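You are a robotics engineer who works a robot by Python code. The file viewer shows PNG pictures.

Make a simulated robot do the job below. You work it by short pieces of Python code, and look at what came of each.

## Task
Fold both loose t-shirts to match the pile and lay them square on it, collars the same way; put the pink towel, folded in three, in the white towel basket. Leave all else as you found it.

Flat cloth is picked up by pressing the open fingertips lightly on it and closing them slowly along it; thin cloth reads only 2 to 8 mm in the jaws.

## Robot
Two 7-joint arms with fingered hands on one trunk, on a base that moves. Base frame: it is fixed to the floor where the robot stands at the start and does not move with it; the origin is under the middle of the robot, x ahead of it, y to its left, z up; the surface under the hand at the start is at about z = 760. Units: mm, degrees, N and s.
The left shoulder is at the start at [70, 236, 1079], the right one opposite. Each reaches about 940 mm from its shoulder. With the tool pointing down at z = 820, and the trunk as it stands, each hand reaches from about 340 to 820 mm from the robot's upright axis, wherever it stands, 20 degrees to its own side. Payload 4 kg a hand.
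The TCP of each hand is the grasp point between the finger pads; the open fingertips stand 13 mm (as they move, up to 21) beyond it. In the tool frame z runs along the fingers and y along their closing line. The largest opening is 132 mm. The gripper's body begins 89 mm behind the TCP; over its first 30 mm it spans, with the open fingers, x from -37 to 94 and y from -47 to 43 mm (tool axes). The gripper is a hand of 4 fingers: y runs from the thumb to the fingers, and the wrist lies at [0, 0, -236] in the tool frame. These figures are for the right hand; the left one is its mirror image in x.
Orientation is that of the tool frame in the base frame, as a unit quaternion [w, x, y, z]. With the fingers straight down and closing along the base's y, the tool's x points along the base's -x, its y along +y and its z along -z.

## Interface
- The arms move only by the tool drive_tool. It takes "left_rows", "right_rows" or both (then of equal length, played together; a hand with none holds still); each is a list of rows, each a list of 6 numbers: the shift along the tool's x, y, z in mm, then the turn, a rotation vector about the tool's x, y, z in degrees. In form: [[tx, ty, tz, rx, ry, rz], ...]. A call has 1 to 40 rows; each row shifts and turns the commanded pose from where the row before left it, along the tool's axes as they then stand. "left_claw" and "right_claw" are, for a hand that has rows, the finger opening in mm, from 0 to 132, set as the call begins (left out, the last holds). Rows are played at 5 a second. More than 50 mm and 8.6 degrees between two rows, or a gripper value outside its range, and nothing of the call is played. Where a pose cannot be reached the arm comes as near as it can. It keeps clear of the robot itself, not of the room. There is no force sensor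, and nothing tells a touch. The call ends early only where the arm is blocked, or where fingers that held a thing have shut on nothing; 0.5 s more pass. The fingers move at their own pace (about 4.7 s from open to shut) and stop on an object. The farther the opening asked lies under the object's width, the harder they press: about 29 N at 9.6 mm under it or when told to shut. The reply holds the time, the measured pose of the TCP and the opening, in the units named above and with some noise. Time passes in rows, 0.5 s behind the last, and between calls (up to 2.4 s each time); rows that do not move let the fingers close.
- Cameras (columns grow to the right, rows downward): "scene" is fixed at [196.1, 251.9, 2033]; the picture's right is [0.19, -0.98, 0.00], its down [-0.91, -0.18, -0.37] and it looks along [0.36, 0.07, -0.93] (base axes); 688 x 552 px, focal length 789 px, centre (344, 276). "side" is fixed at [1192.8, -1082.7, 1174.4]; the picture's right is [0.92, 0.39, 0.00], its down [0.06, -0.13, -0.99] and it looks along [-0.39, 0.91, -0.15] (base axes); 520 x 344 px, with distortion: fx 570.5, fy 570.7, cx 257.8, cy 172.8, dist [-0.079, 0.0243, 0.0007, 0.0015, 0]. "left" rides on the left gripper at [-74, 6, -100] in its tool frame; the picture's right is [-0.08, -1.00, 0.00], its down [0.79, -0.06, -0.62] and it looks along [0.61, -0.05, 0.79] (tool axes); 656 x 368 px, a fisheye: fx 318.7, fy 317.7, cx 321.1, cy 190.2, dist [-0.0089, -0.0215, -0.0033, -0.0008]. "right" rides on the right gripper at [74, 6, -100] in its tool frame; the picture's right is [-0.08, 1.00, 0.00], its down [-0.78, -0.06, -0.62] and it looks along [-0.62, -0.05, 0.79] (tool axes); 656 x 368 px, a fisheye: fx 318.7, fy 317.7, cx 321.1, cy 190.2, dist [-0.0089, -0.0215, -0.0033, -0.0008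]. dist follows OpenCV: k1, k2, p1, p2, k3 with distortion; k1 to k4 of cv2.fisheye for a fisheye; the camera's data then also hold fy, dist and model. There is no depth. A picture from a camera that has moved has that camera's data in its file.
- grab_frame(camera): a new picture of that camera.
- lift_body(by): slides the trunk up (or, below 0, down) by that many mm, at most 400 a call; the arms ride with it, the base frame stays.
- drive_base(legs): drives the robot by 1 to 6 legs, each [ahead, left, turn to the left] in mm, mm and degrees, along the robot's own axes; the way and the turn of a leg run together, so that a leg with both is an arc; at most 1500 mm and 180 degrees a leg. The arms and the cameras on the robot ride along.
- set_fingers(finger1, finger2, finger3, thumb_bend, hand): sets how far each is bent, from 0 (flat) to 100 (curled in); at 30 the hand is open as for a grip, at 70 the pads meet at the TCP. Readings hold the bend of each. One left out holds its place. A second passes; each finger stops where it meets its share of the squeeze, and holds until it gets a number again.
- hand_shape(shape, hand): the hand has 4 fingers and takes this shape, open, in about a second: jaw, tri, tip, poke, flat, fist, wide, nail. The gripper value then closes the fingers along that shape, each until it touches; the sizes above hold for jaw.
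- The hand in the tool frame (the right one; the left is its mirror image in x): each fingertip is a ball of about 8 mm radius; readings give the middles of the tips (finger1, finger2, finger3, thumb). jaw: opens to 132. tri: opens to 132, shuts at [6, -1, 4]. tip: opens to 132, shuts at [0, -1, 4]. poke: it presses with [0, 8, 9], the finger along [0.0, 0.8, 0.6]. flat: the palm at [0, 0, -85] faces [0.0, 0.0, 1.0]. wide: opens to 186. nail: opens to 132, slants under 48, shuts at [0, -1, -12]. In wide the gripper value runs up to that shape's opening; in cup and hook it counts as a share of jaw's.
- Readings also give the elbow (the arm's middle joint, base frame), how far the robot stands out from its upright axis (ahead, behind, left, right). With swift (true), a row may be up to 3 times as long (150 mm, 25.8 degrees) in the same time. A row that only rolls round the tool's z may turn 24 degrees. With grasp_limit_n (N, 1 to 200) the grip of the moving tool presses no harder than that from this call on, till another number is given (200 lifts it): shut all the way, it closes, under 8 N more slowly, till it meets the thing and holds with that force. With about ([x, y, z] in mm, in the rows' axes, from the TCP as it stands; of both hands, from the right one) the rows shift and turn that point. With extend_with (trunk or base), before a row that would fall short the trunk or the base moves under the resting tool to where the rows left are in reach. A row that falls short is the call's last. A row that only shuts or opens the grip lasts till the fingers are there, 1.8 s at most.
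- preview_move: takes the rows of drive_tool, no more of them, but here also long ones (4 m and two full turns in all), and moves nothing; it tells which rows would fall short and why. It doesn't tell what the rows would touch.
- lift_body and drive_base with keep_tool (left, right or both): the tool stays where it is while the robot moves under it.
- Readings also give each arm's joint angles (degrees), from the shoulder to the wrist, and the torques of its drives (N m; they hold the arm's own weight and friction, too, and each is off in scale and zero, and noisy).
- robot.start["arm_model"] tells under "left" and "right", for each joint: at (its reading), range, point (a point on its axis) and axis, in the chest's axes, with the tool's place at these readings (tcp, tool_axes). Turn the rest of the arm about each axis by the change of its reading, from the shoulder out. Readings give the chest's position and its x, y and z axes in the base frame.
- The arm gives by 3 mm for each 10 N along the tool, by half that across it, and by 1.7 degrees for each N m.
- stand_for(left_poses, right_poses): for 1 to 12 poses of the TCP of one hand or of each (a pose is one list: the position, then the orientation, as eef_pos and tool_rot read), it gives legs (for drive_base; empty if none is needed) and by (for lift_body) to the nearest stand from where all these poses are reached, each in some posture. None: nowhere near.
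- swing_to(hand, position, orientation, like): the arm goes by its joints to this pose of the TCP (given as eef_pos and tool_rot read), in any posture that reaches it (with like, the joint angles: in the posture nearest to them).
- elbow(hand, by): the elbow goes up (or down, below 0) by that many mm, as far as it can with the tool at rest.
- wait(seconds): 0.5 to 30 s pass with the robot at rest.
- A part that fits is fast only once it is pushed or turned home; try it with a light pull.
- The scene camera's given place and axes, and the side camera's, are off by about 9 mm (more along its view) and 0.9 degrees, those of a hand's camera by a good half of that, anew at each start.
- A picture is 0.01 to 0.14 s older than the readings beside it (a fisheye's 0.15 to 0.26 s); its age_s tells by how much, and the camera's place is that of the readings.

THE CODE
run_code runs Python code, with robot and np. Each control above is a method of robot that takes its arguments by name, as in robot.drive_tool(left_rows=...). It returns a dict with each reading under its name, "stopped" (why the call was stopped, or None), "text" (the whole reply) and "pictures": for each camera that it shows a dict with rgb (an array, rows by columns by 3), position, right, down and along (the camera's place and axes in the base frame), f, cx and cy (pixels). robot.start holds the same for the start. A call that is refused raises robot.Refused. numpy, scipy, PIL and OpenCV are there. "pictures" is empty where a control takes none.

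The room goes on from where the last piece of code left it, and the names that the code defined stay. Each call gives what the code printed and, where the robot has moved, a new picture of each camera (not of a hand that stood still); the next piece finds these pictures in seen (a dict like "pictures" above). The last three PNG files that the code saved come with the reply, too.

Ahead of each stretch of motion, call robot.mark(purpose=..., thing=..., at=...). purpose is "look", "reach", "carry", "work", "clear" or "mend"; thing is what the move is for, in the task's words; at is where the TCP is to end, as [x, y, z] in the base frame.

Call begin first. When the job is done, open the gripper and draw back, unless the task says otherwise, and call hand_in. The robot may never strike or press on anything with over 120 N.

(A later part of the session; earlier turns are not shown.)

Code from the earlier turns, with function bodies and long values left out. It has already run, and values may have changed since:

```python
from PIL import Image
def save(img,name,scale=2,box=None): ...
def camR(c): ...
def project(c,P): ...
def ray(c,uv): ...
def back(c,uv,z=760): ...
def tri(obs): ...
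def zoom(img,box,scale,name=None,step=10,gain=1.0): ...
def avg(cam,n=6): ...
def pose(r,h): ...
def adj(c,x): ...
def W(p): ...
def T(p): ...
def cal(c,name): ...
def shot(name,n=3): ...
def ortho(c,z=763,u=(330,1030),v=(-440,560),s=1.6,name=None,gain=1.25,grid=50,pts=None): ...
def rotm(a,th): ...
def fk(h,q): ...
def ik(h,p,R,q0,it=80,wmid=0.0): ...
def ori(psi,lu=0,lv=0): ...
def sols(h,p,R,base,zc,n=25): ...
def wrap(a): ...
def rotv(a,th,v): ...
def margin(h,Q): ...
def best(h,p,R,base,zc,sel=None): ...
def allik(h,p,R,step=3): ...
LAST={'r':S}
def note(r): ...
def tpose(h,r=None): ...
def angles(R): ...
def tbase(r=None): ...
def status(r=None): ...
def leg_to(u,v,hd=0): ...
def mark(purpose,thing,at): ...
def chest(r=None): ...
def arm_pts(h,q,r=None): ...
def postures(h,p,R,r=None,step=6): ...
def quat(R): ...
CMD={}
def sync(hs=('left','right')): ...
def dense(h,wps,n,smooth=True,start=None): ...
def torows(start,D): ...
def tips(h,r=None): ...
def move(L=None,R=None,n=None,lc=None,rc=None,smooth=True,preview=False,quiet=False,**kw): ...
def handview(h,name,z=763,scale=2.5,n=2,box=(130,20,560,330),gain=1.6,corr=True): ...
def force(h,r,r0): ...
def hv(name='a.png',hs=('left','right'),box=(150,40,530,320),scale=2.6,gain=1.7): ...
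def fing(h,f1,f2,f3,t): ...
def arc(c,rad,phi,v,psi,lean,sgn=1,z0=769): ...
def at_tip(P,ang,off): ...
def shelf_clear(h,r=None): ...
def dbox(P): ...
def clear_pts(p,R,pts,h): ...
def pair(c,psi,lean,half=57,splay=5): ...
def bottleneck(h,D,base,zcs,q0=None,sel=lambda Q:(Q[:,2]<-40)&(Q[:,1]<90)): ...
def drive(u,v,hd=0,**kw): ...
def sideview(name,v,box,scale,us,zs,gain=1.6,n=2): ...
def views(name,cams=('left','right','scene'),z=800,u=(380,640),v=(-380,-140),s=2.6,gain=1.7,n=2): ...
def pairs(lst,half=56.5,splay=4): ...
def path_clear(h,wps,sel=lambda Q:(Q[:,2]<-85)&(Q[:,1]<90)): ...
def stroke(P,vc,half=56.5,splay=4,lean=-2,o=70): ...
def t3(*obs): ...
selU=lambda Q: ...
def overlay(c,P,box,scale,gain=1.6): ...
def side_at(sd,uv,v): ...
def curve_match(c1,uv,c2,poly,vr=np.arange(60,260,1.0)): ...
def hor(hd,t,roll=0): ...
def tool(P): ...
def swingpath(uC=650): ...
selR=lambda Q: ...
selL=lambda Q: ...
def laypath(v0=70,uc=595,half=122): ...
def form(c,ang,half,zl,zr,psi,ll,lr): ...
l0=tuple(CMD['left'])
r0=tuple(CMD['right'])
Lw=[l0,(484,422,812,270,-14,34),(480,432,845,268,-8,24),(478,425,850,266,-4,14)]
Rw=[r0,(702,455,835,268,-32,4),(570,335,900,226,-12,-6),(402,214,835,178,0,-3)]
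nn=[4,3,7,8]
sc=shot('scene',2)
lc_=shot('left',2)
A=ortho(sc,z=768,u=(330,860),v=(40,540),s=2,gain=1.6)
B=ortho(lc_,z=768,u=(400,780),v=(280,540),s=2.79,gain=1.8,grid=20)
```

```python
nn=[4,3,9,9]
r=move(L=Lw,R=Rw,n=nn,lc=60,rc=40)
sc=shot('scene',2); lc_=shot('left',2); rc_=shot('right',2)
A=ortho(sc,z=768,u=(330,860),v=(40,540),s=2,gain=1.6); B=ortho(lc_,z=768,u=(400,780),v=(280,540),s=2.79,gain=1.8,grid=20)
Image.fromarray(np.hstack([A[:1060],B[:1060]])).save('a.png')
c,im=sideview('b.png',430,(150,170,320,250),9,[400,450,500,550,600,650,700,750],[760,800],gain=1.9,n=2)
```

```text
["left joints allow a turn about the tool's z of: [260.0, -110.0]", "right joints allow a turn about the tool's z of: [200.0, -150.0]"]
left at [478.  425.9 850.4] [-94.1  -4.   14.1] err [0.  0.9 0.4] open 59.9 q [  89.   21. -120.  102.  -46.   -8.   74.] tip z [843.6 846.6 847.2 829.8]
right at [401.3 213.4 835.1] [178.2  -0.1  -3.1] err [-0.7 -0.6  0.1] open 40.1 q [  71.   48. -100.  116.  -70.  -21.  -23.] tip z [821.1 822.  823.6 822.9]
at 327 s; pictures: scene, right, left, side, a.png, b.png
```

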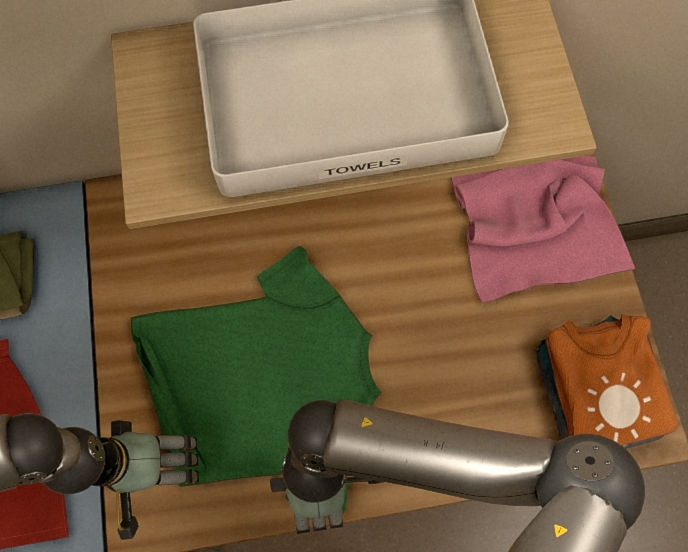

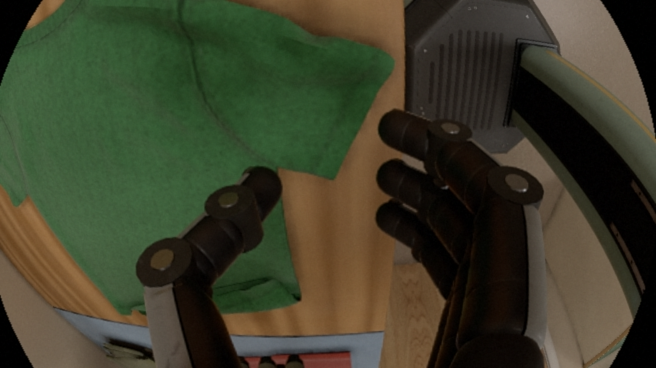

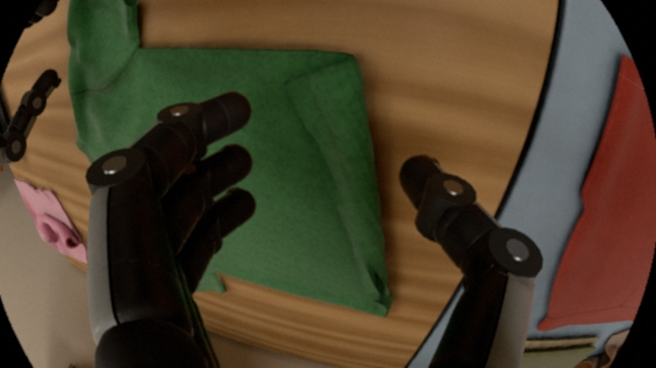

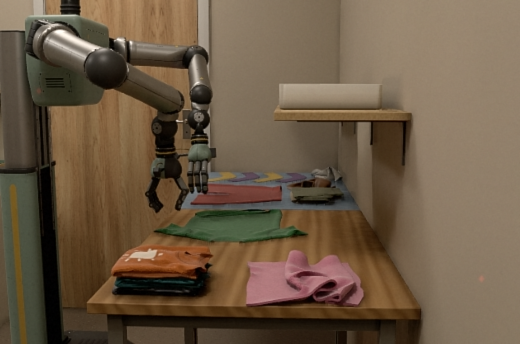

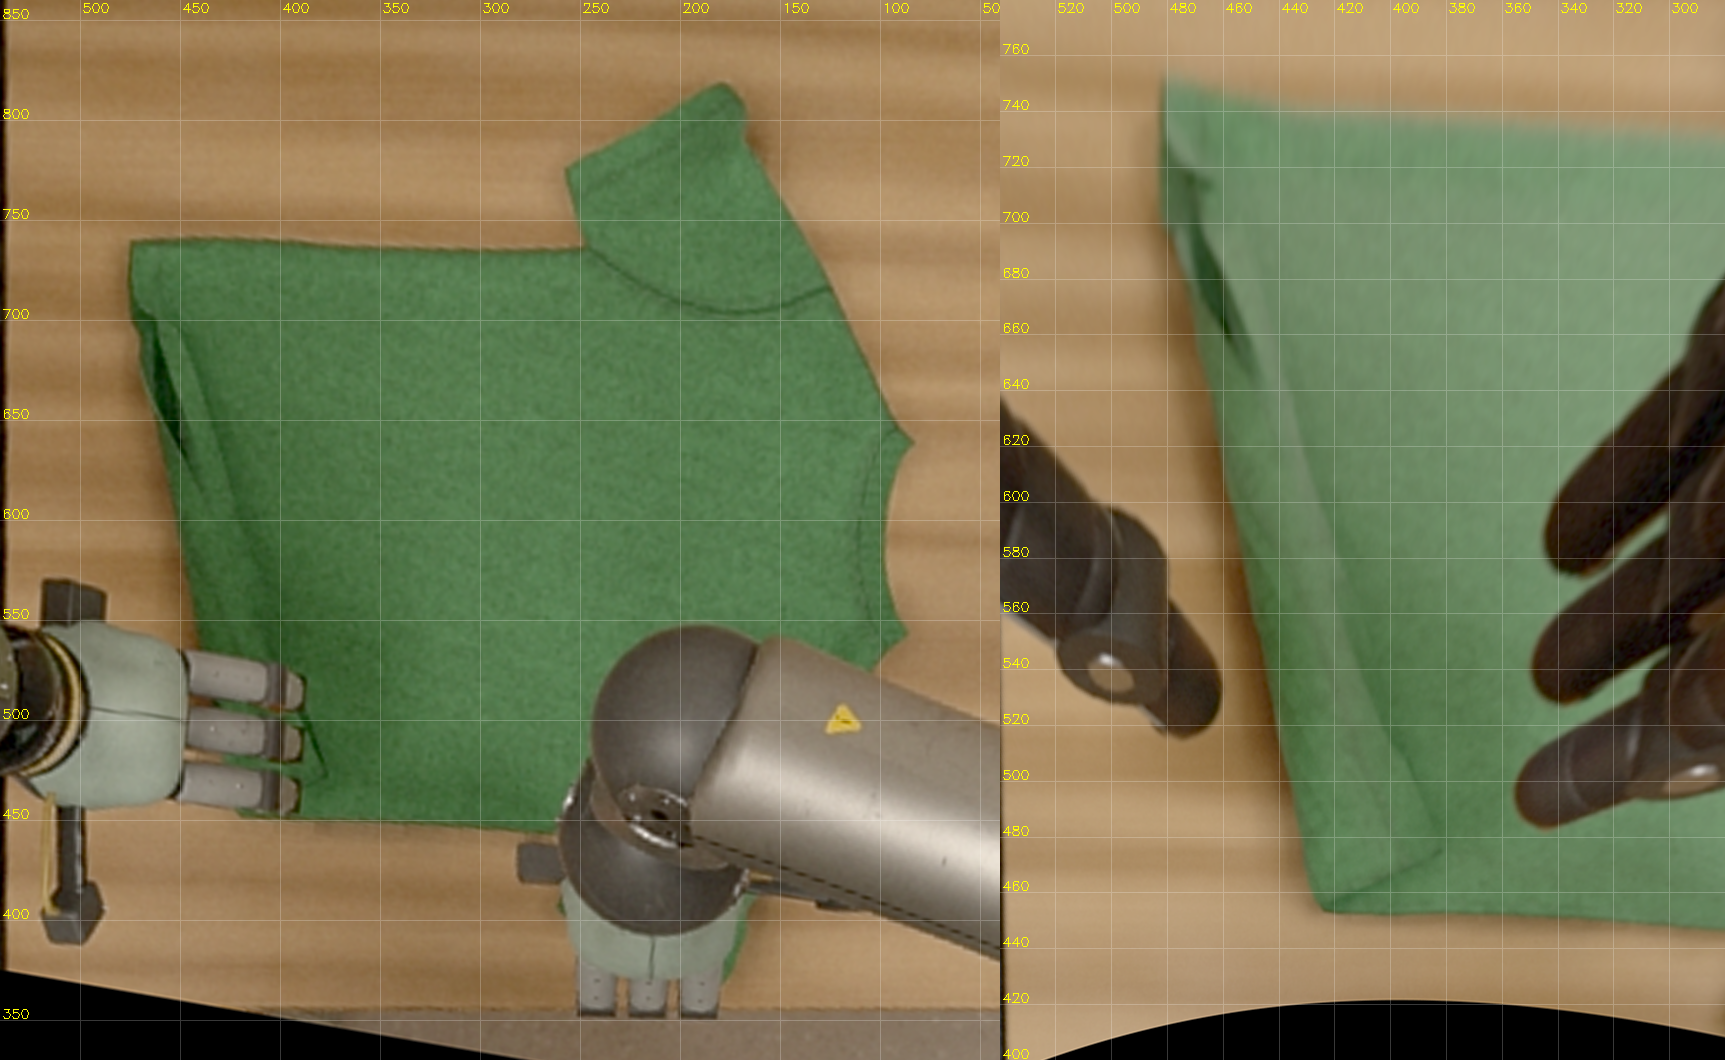

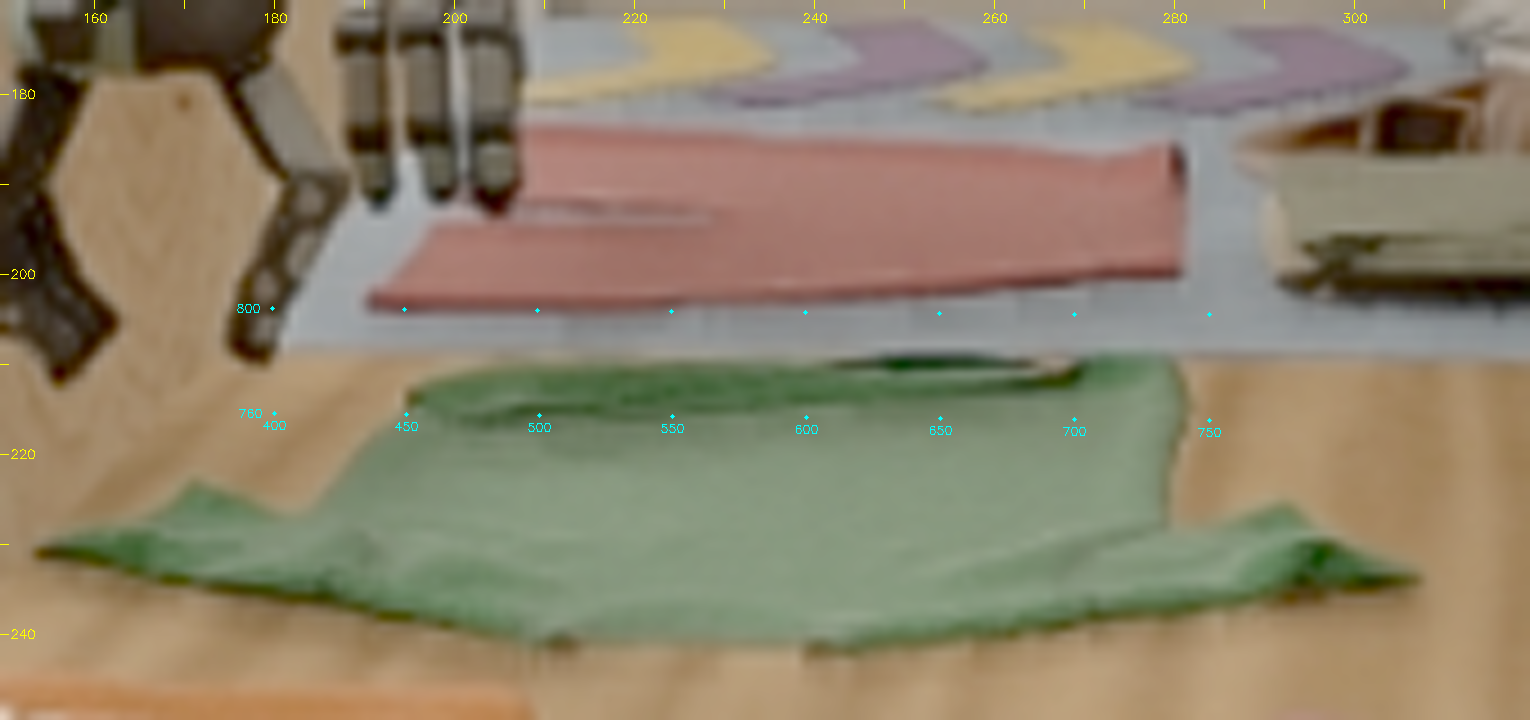

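```python
A=ortho(rc_,z=766,u=(340,560),v=(90,330),s=4,gain=1.8,grid=20,name='a.png')
```

```text
at 327 s; pictures: a.png
```

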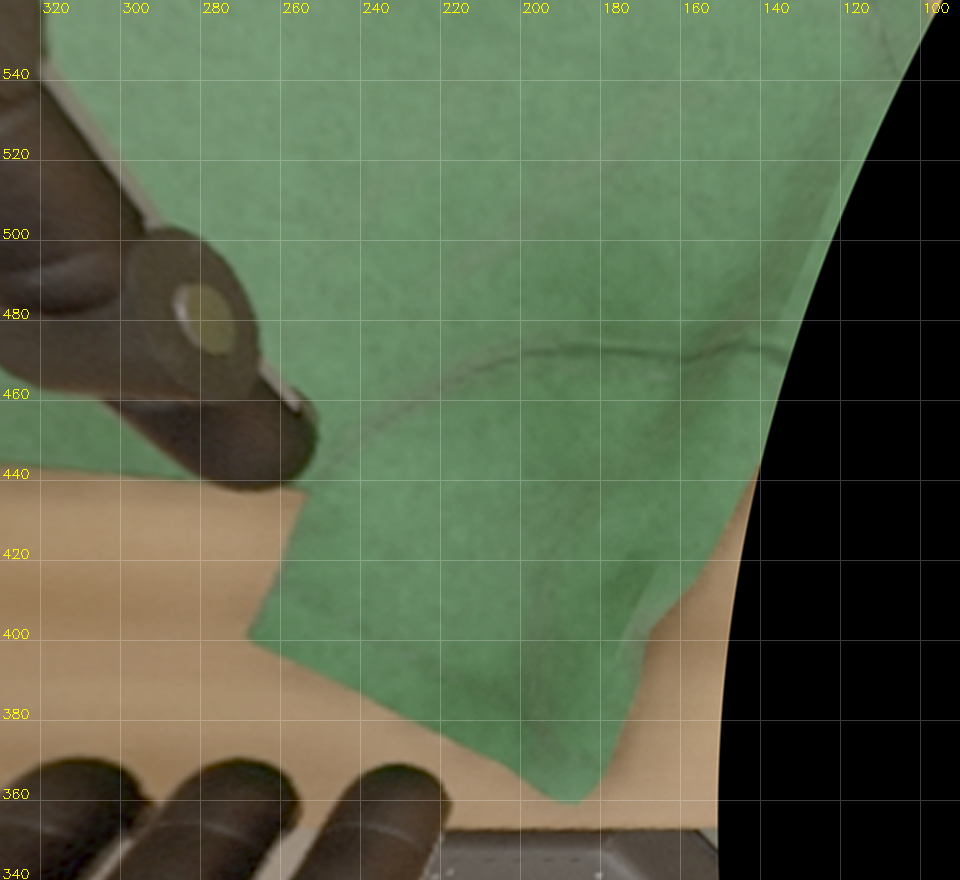

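```python
angS=(280,2,-10); offS=(0,38,5)
sP=lambda u,v,z: at_tip((u,v,z),angS,offS)
Rw=[(403,206,800,165,2,-1),(403,204,773,160,2.4,-0.9)]
Lw=[sP(494,358,815),sP(496,356,778)]
print(Lw)
CMD['left'][3]=266.
r0=LAST['r']
mark('reach','green t-shirt',Rw[-1][:3])
r=move(L=Lw,R=Rw,n=[6,5],rc=30)
print(force('right',r,r0))
r=fing('right',69,70,69,70)
hv('a.png')
```

```text
[(np.float64(487.6926870190571), np.float64(393.96610576246184), np.float64(826.6471901866432), 280, 2, -10), (np.float64(489.6926870190571), np.float64(391.96610576246184), np.float64(789.6471901866432), 280, 2, -10)]
["left joints allow a turn about the tool's z of: [270.0, -90.0]", "right joints allow a turn about the tool's z of: [190.0, -170.0]"]
left at [490.2 393.3 789.6] [-80.2   1.9 -10.2] err [ 0.6  1.3 -0. ] open 59.9 q [  81.  -10. -124.   65.  -67.    5.   88.] tip z [769.  769.7 768.9 785.8]
right at [403.2 203.4 775.1] [160.3   2.2  -0.6] err [ 0.2 -0.6  2.1] open 29.8 q [  66.   44. -102.  105.  -66.  -22.  -11.] tip z [763.1 762.6 762.7 763. ]
[2.5 1.5 2.5]
right open 16.0 [69.0, 68.0, 69.0, 69.0] [[22.4, 9.7, 5.5], [-0.5, 10.1, 6.5], [-22.5, 10.1, 5.4], [-0.4, -11.7, 3.4]]
at 331 s; pictures: scene, right, left, side, a.png
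```

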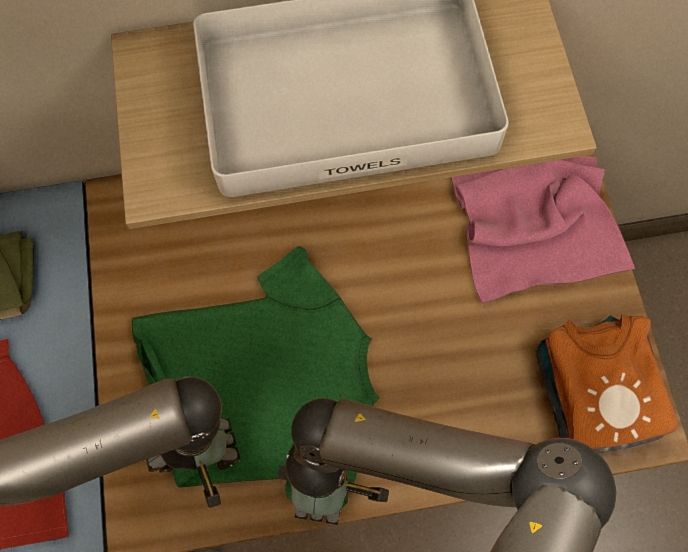

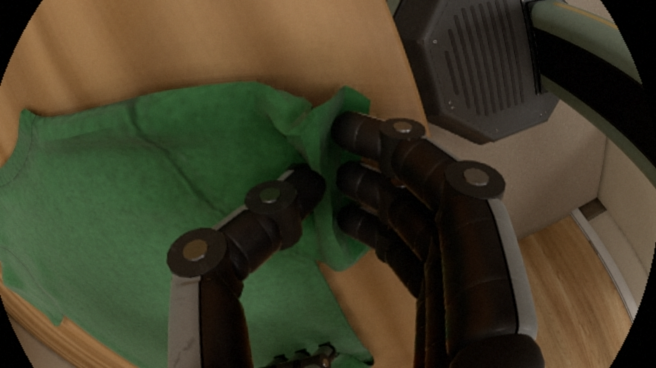

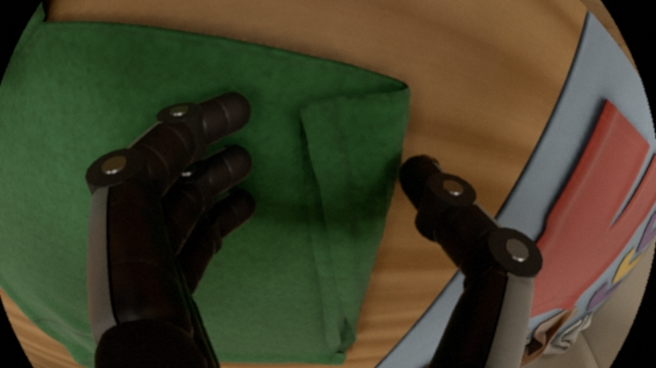

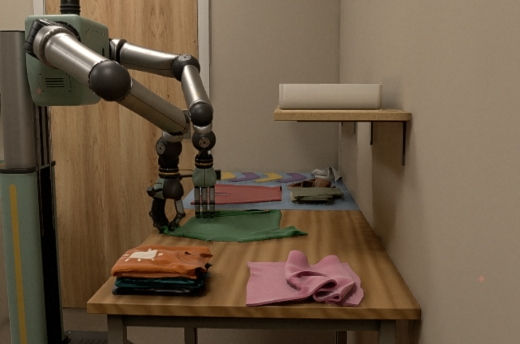

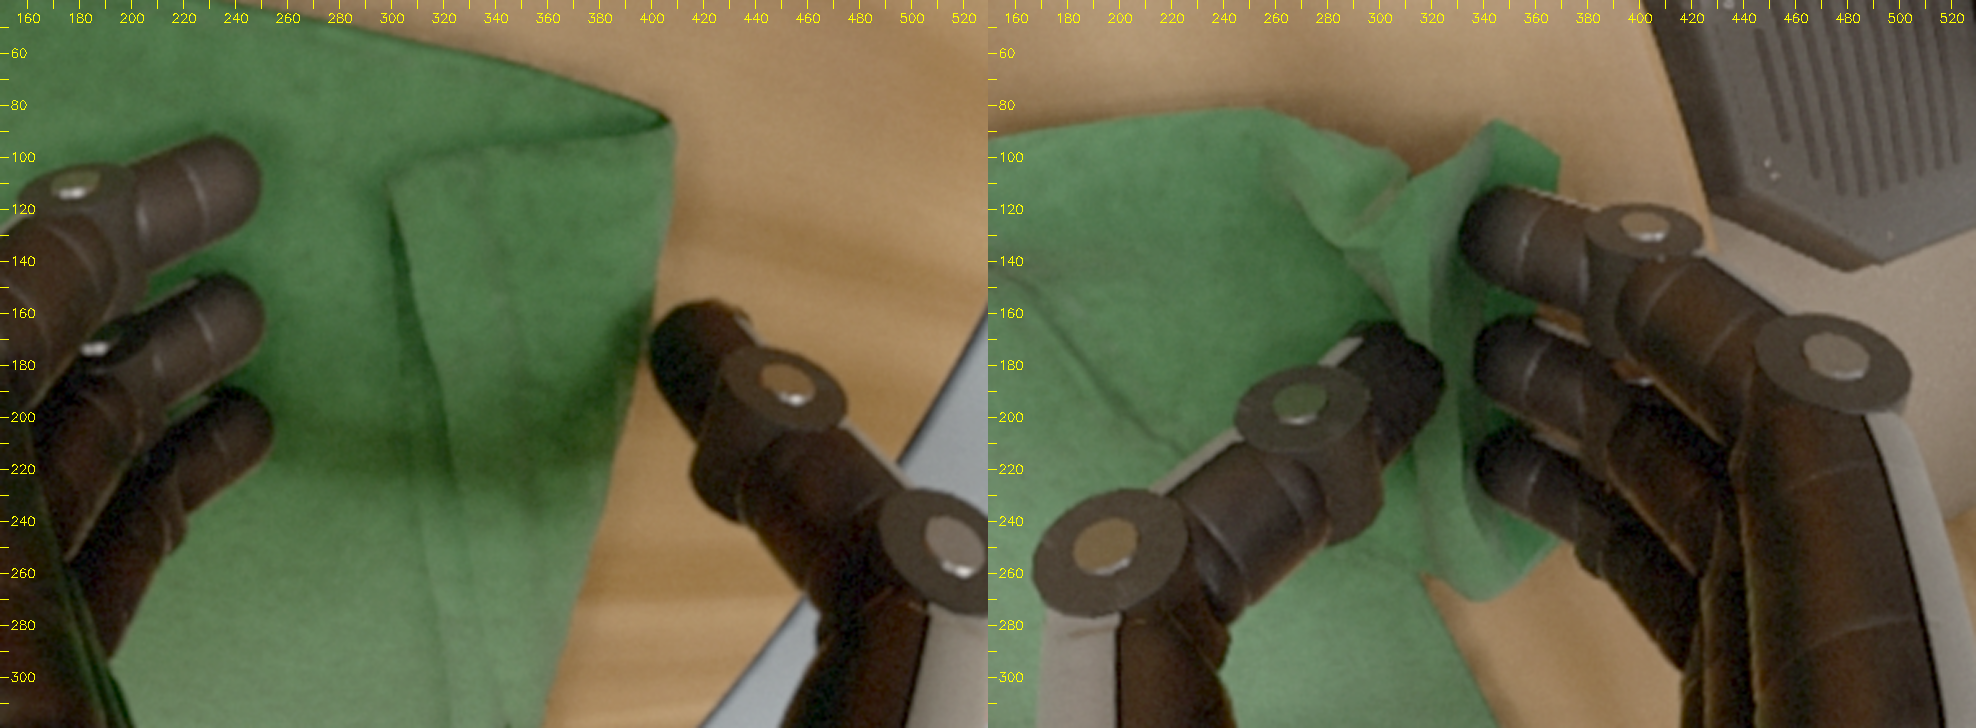

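```python
mark('work','green t-shirt',sP(478,490,773)[:3])
r=move(L=[sP(494,372,774.5),sP(488,410,774.5),sP(484,432,774.5)],n=[2,4,3])
hv('a.png',hs=('left',),box=(130,20,560,330),scale=3.4)
```

```text
["left joints allow a turn about the tool's z of: [270.0, -90.0]"]
left at [477.6 468.7 786.2] [-80.2   1.8 -10.1] err [-0.1  0.8  0.1] open 59.9 q [  84.    2. -125.   80.  -64.   -1.   90.] tip z [765.6 766.4 765.6 782.3]
at 333 s; pictures: scene, left, side, a.png
```

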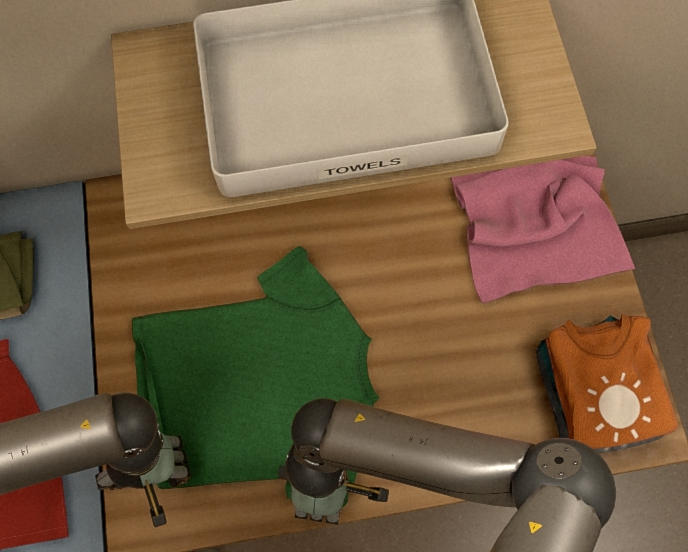

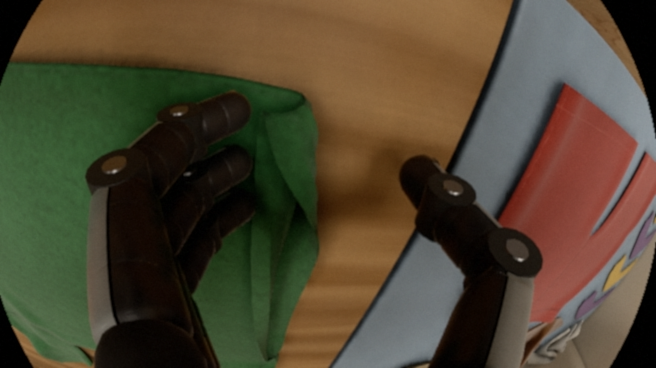

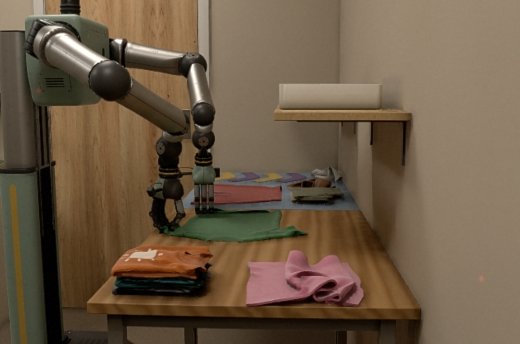

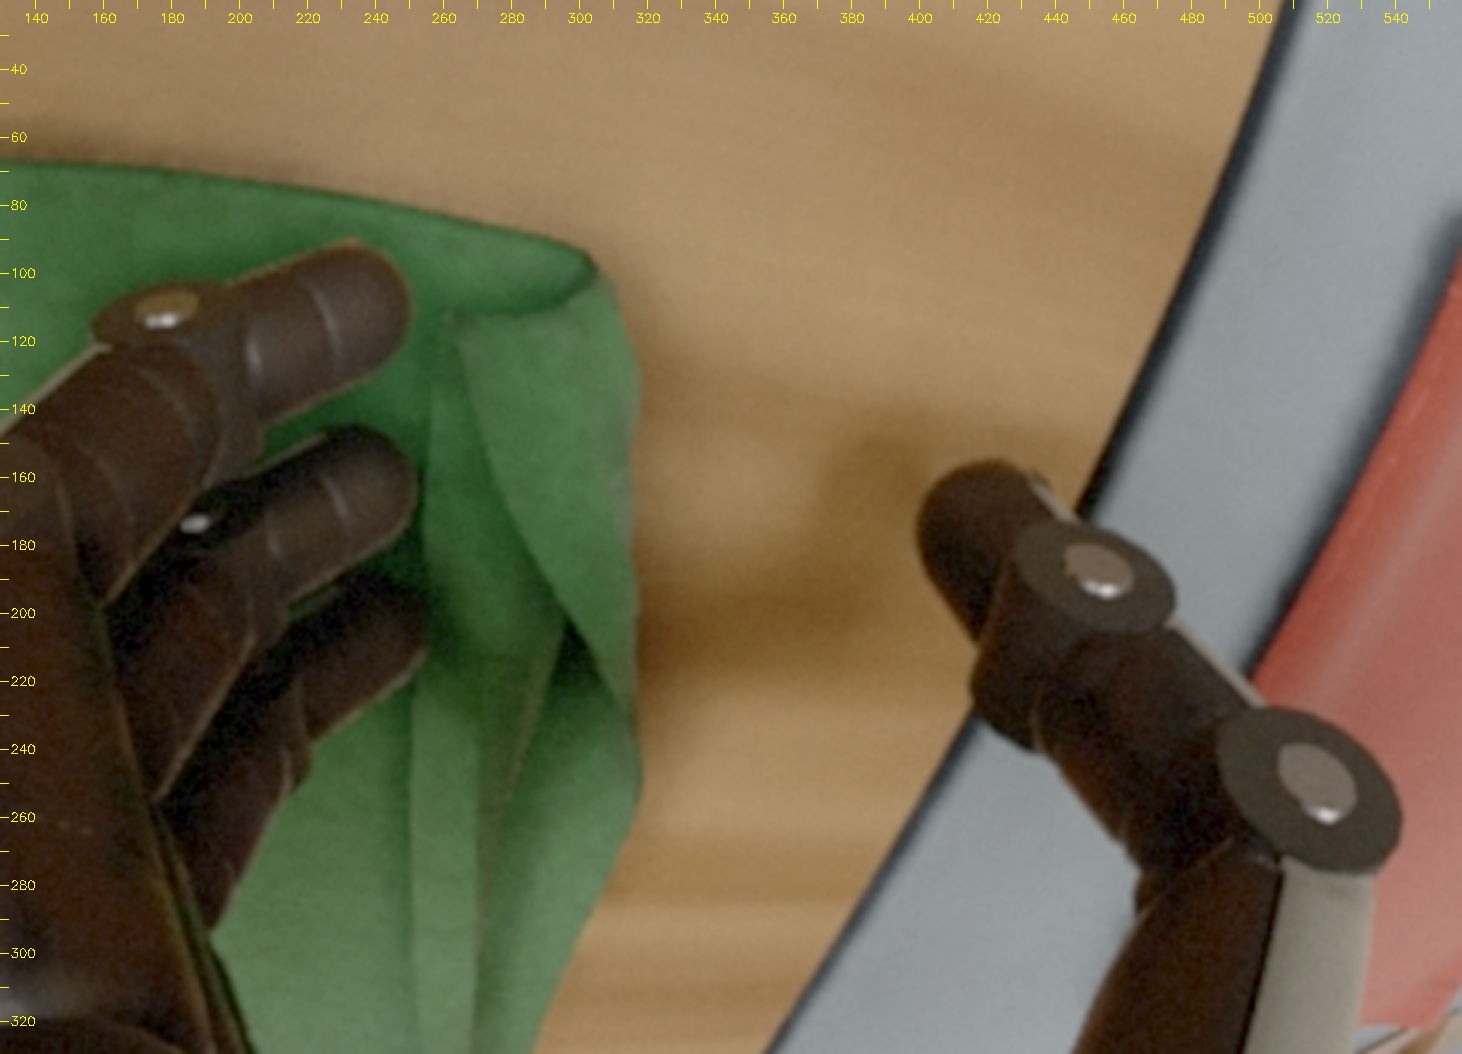

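```python
r=move(L=[sP(482,460,774),sP(482,496,773.5)],n=[3,4])
hv('b.png',hs=('left',),box=(130,20,560,330),scale=2.5)
mark('reach','green t-shirt',(482,450,825))
r=move(L=[(476,535,815,272,2,-8),(478,495,850,228,2,-2),(482,452,828,182,2,2)],n=[3,7,7],lc=30)
sc=shot('scene',2); lc_=shot('left',2)
A=ortho(sc,z=766,u=(330,860),v=(40,540),s=2,gain=1.6); B=ortho(lc_,z=766,u=(420,700),v=(320,540),s=3.79,gain=1.8,grid=20)
Image.fromarray(np.hstack([A[:1060],B[:1060]])).save('a.png')
```

```text
["left joints allow a turn about the tool's z of: [270.0, -90.0]"]
left at [476.2 532.6 785.7] [-80.3   1.7 -10.2] err [0.5 0.6 0.6] open 60.2 q [  84.   12. -124.   86.  -64.   -5.   85.] tip z [765.1 765.8 766.7 781.9]
["left joints allow a turn about the tool's z of: [170.0, -190.0]"]
left at [482.4 453.  828.5] [-178.     2.     1.9] err [0.4 1.  0.5] open 31.2 q [  93.    9. -128.   92.  -50.    4.   -6.] tip z [815.  816.3 817.9 816.7]
at 339 s; pictures: scene, left, side, b.png, a.png
```

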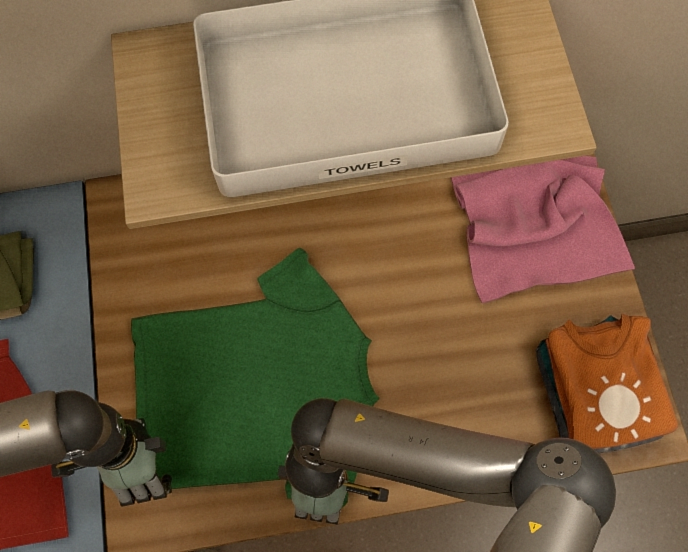

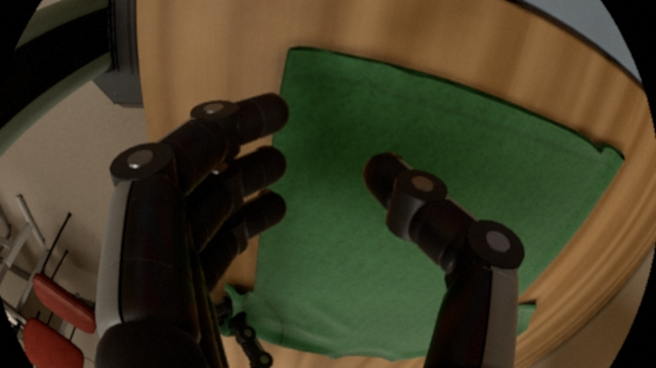

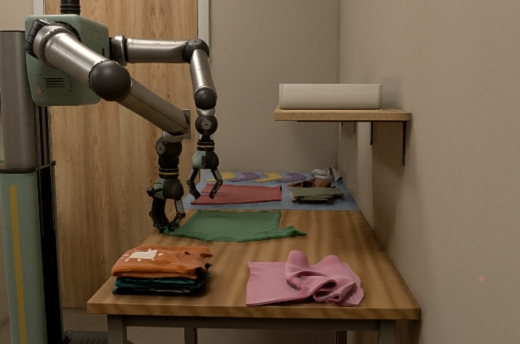

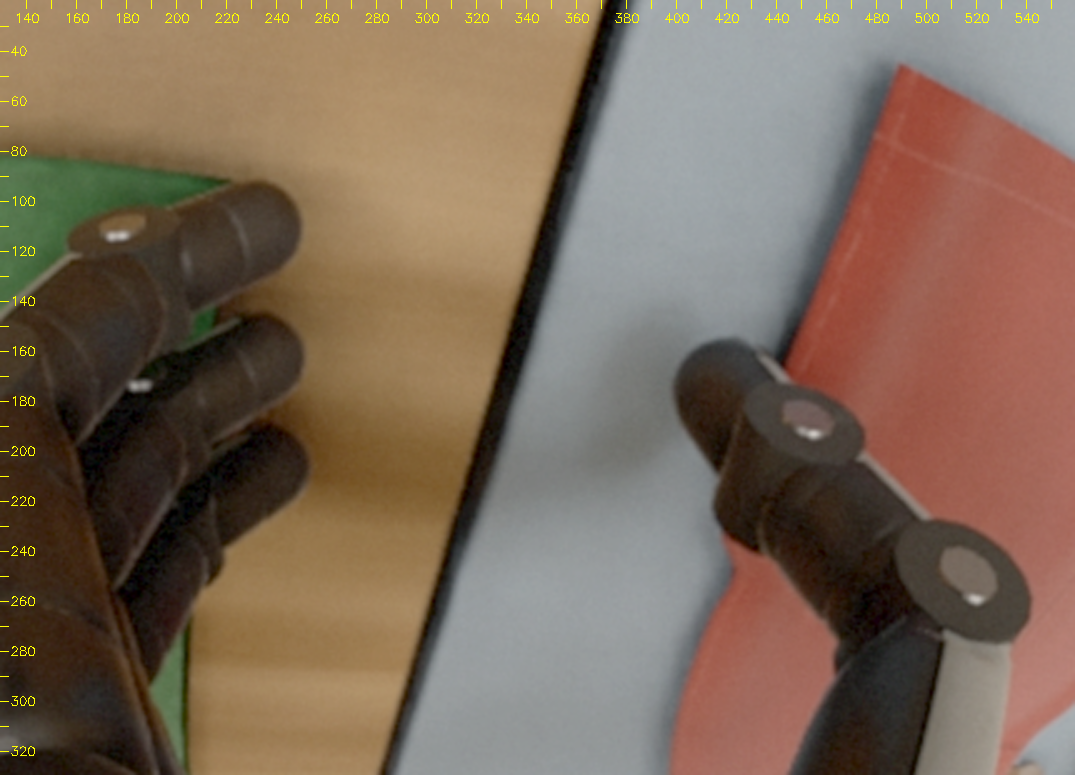

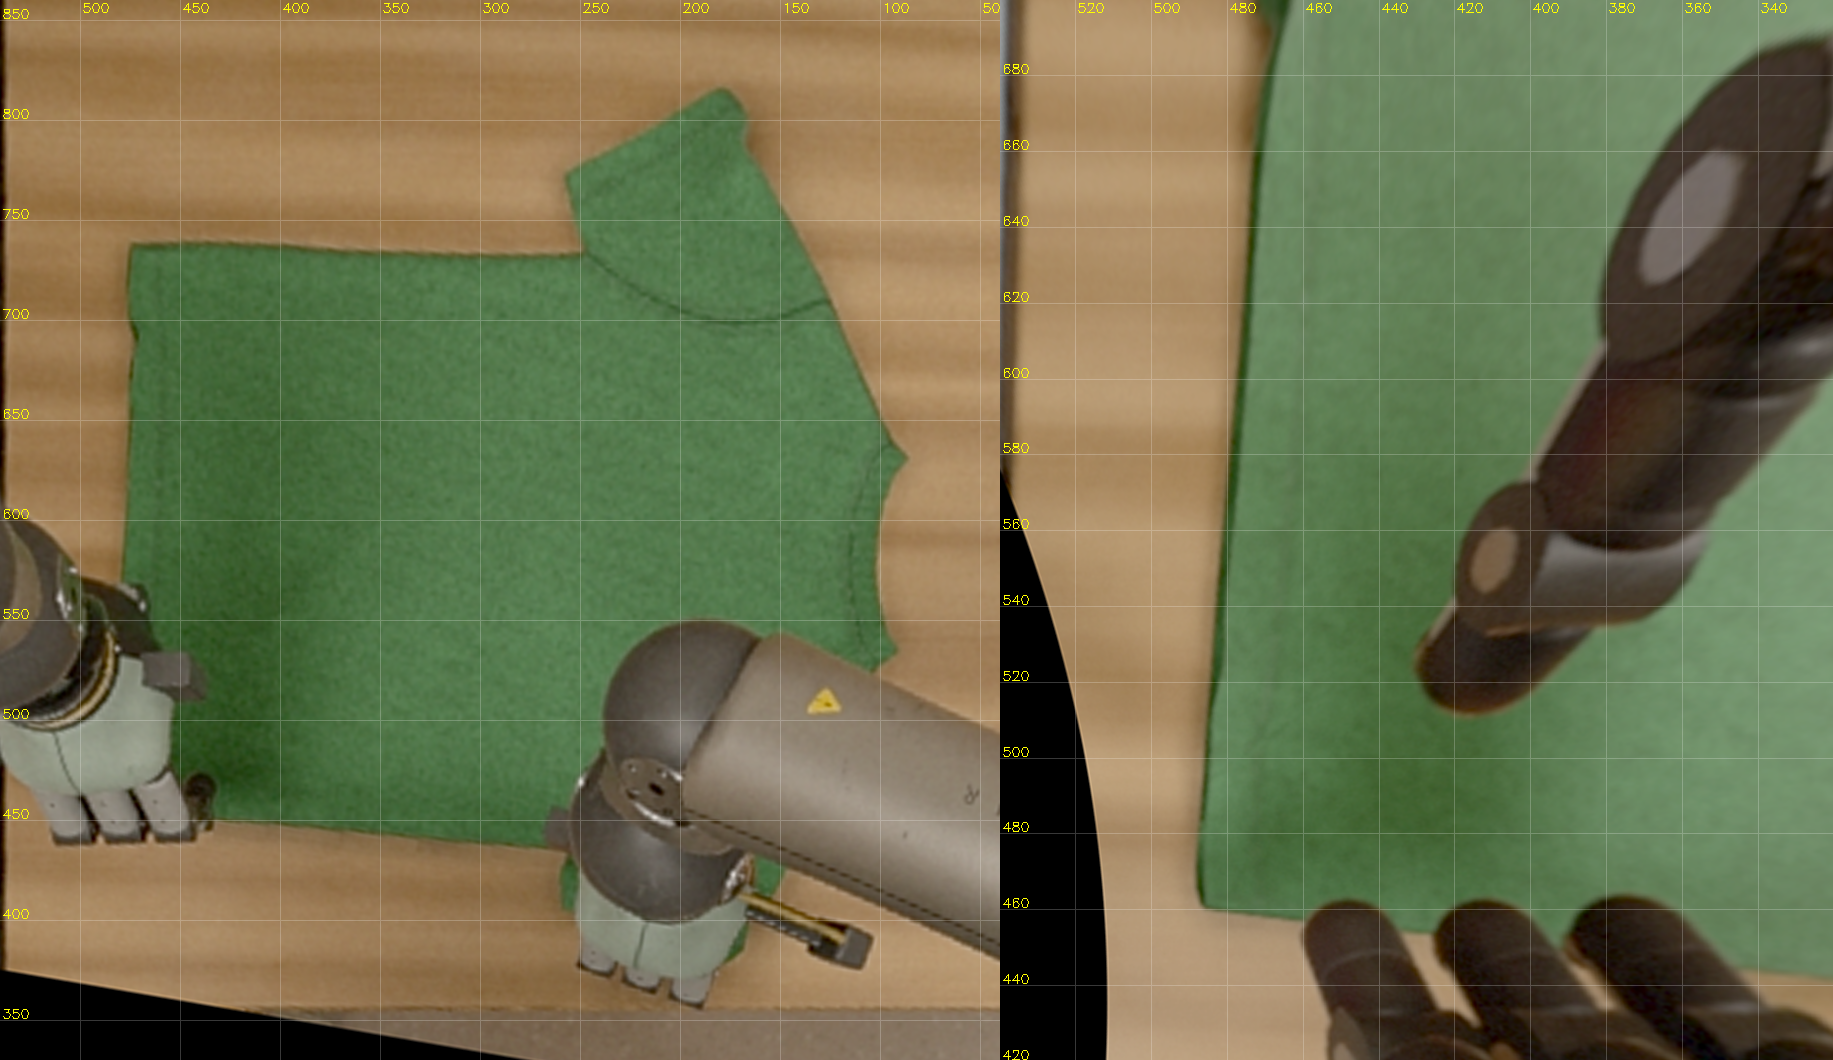

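```python
r0=LAST['r']
mark('reach','green t-shirt',(483,454,773))
r=move(L=[(483,454,795,177,2.4,0.5),(483,454,772,175,2.5,0)],n=[3,4],lc=27)
print(force('left',r,r0))
hv('b.png',hs=('left',),box=(200,40,460,260),scale=3)
r=fing('left',69,70,69,70)
sc=shot('scene',2); lc_=shot('left',2)
A=ortho(sc,z=766,u=(330,860),v=(40,540),s=2,gain=1.6); B=zoom(lc_['rgb'],(200,20,460,320),3.54,gain=1.9)
Image.fromarray(np.hstack([A[:1060],B[:1060]])).save('a.png')
```

```text
["left joints allow a turn about the tool's z of: [160.0, -210.0]"]
left at [484.8 454.6 775.4] [174.9   2.1   0.1] err [1.8 0.6 3.4] open 27.2 q [  85.    7. -128.   82.  -52.    1.  -18.] tip z [763.4 763.4 762.4 762.9]
[0.9 1.6 9.9]
left open 15.6 [69.0, 69.0, 69.0, 69.0] [[-22.7, 9.1, 4.8], [0.3, 10.1, 6.6], [23.0, 11.2, 5.2], [-0.1, -9.9, 3.1]]
at 342 s; pictures: scene, left, side, b.png, a.png
```

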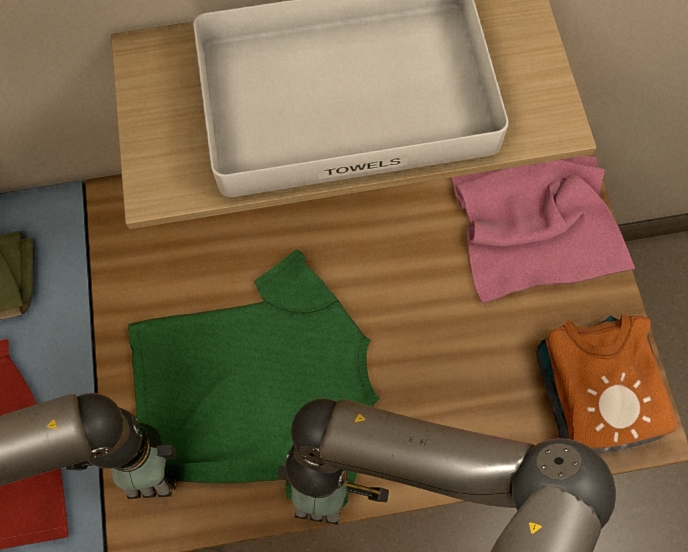

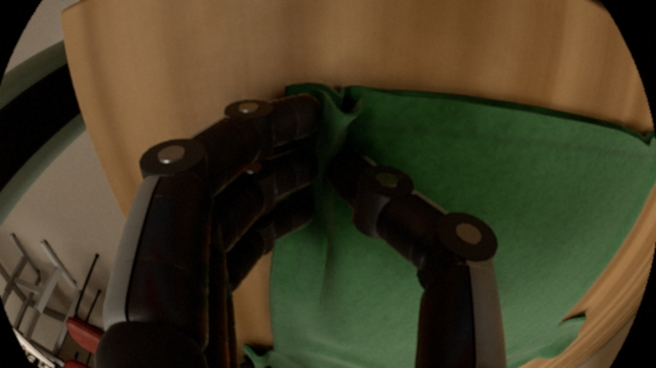

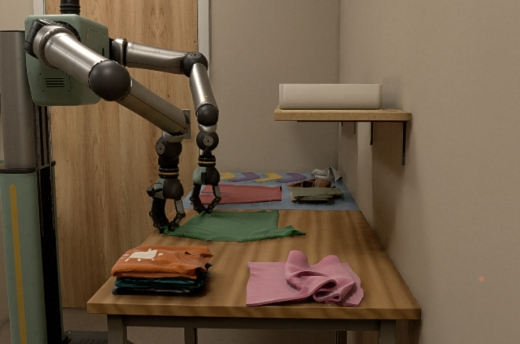

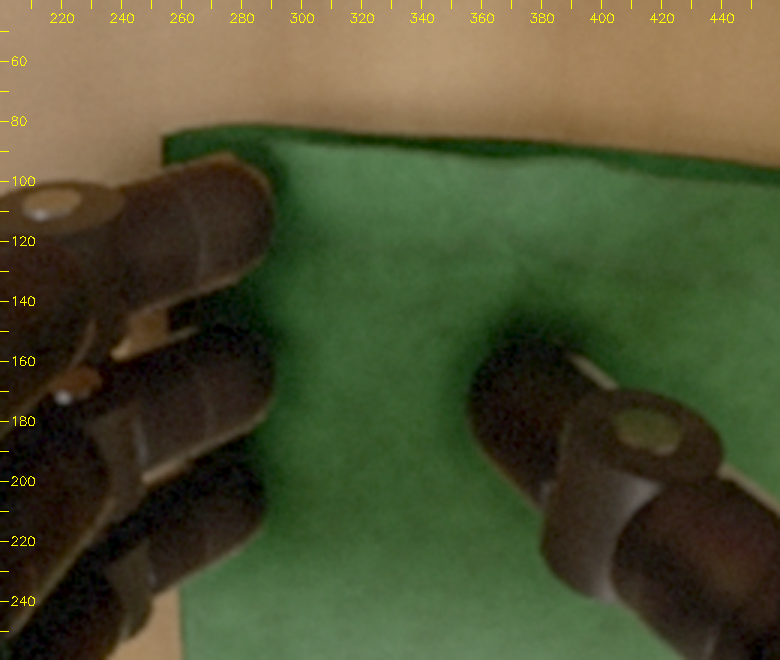

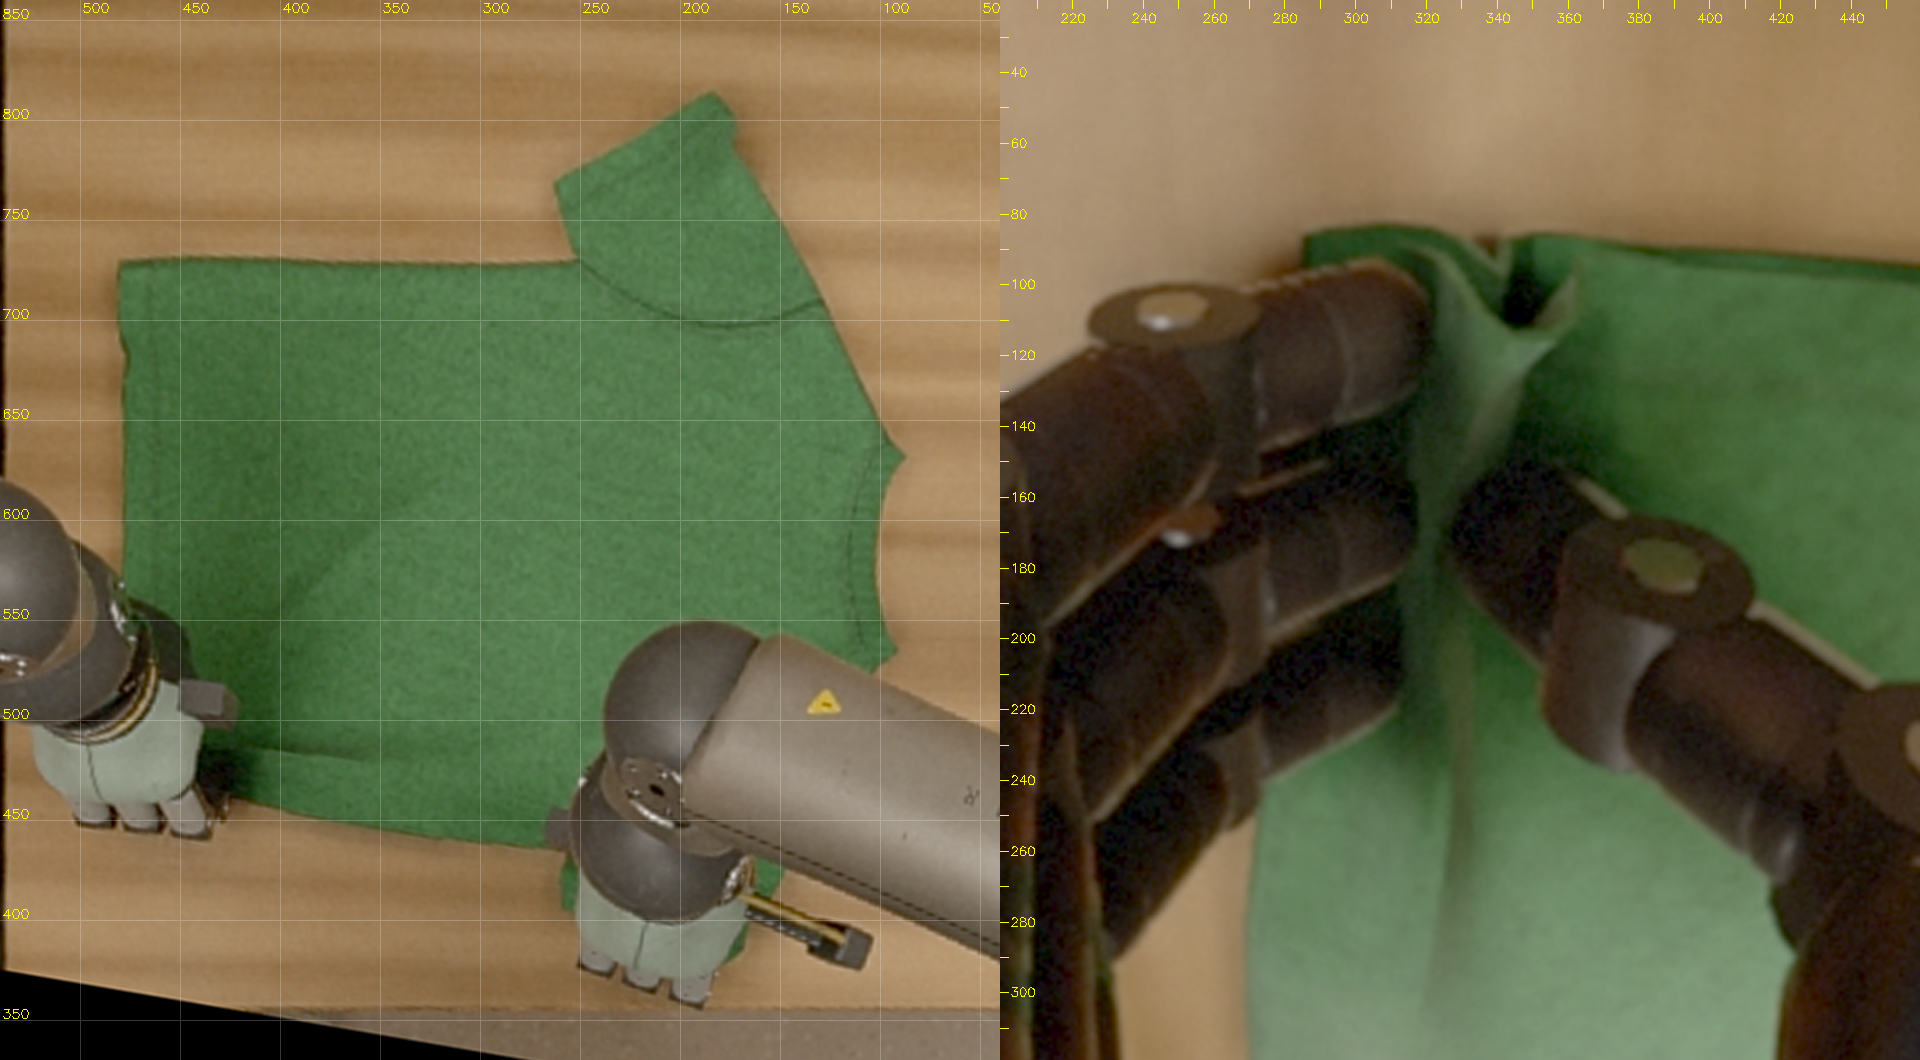

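```python
r=note(robot.set_fingers(finger2=71,thumb_bend=71,hand='left')); print(r['left_fingertips'])
mark('work','green t-shirt',(485,204,792))
r=move(L=[(474,454,779,176,1,0),(383,454,781,178,0,0)],R=[(393,204,788,163,1,-1),(313,204,808,170,2,-1)],n=[3,7])
sc=shot('scene',2); A=ortho(sc,z=766,u=(280,760),v=(40,540),s=2.4,gain=1.6,name='a.png',grid=25)
```

```text
[[-22.9, 9.1, 5.4], [-0.4, 8.5, 5.6], [22.2, 9.6, 5.5], [-0.1, -9.9, 3.1]]
["left joints allow a turn about the tool's z of: [180.0, -190.0]", "right joints allow a turn about the tool's z of: [180.0, -170.0]"]
left at [383.4 455.4 780.4] [177.9  -0.2   0.1] err [ 0.4  1.4 -0.6] open 15.0 q [  81.   12. -124.  103.  -57.  -16.   -3.] tip z [766.9 766.8 766.9 769.3]
right at [312.9 203.6 807.7] [169.8   1.9  -0.8] err [-0.1 -0.4 -0.3] open 15.8 q [  65.   50. -104.  125.  -70.  -30.   -8.] tip z [794.1 793.6 794.8 795.5]
at 346 s; pictures: scene, right, left, side, a.png
```

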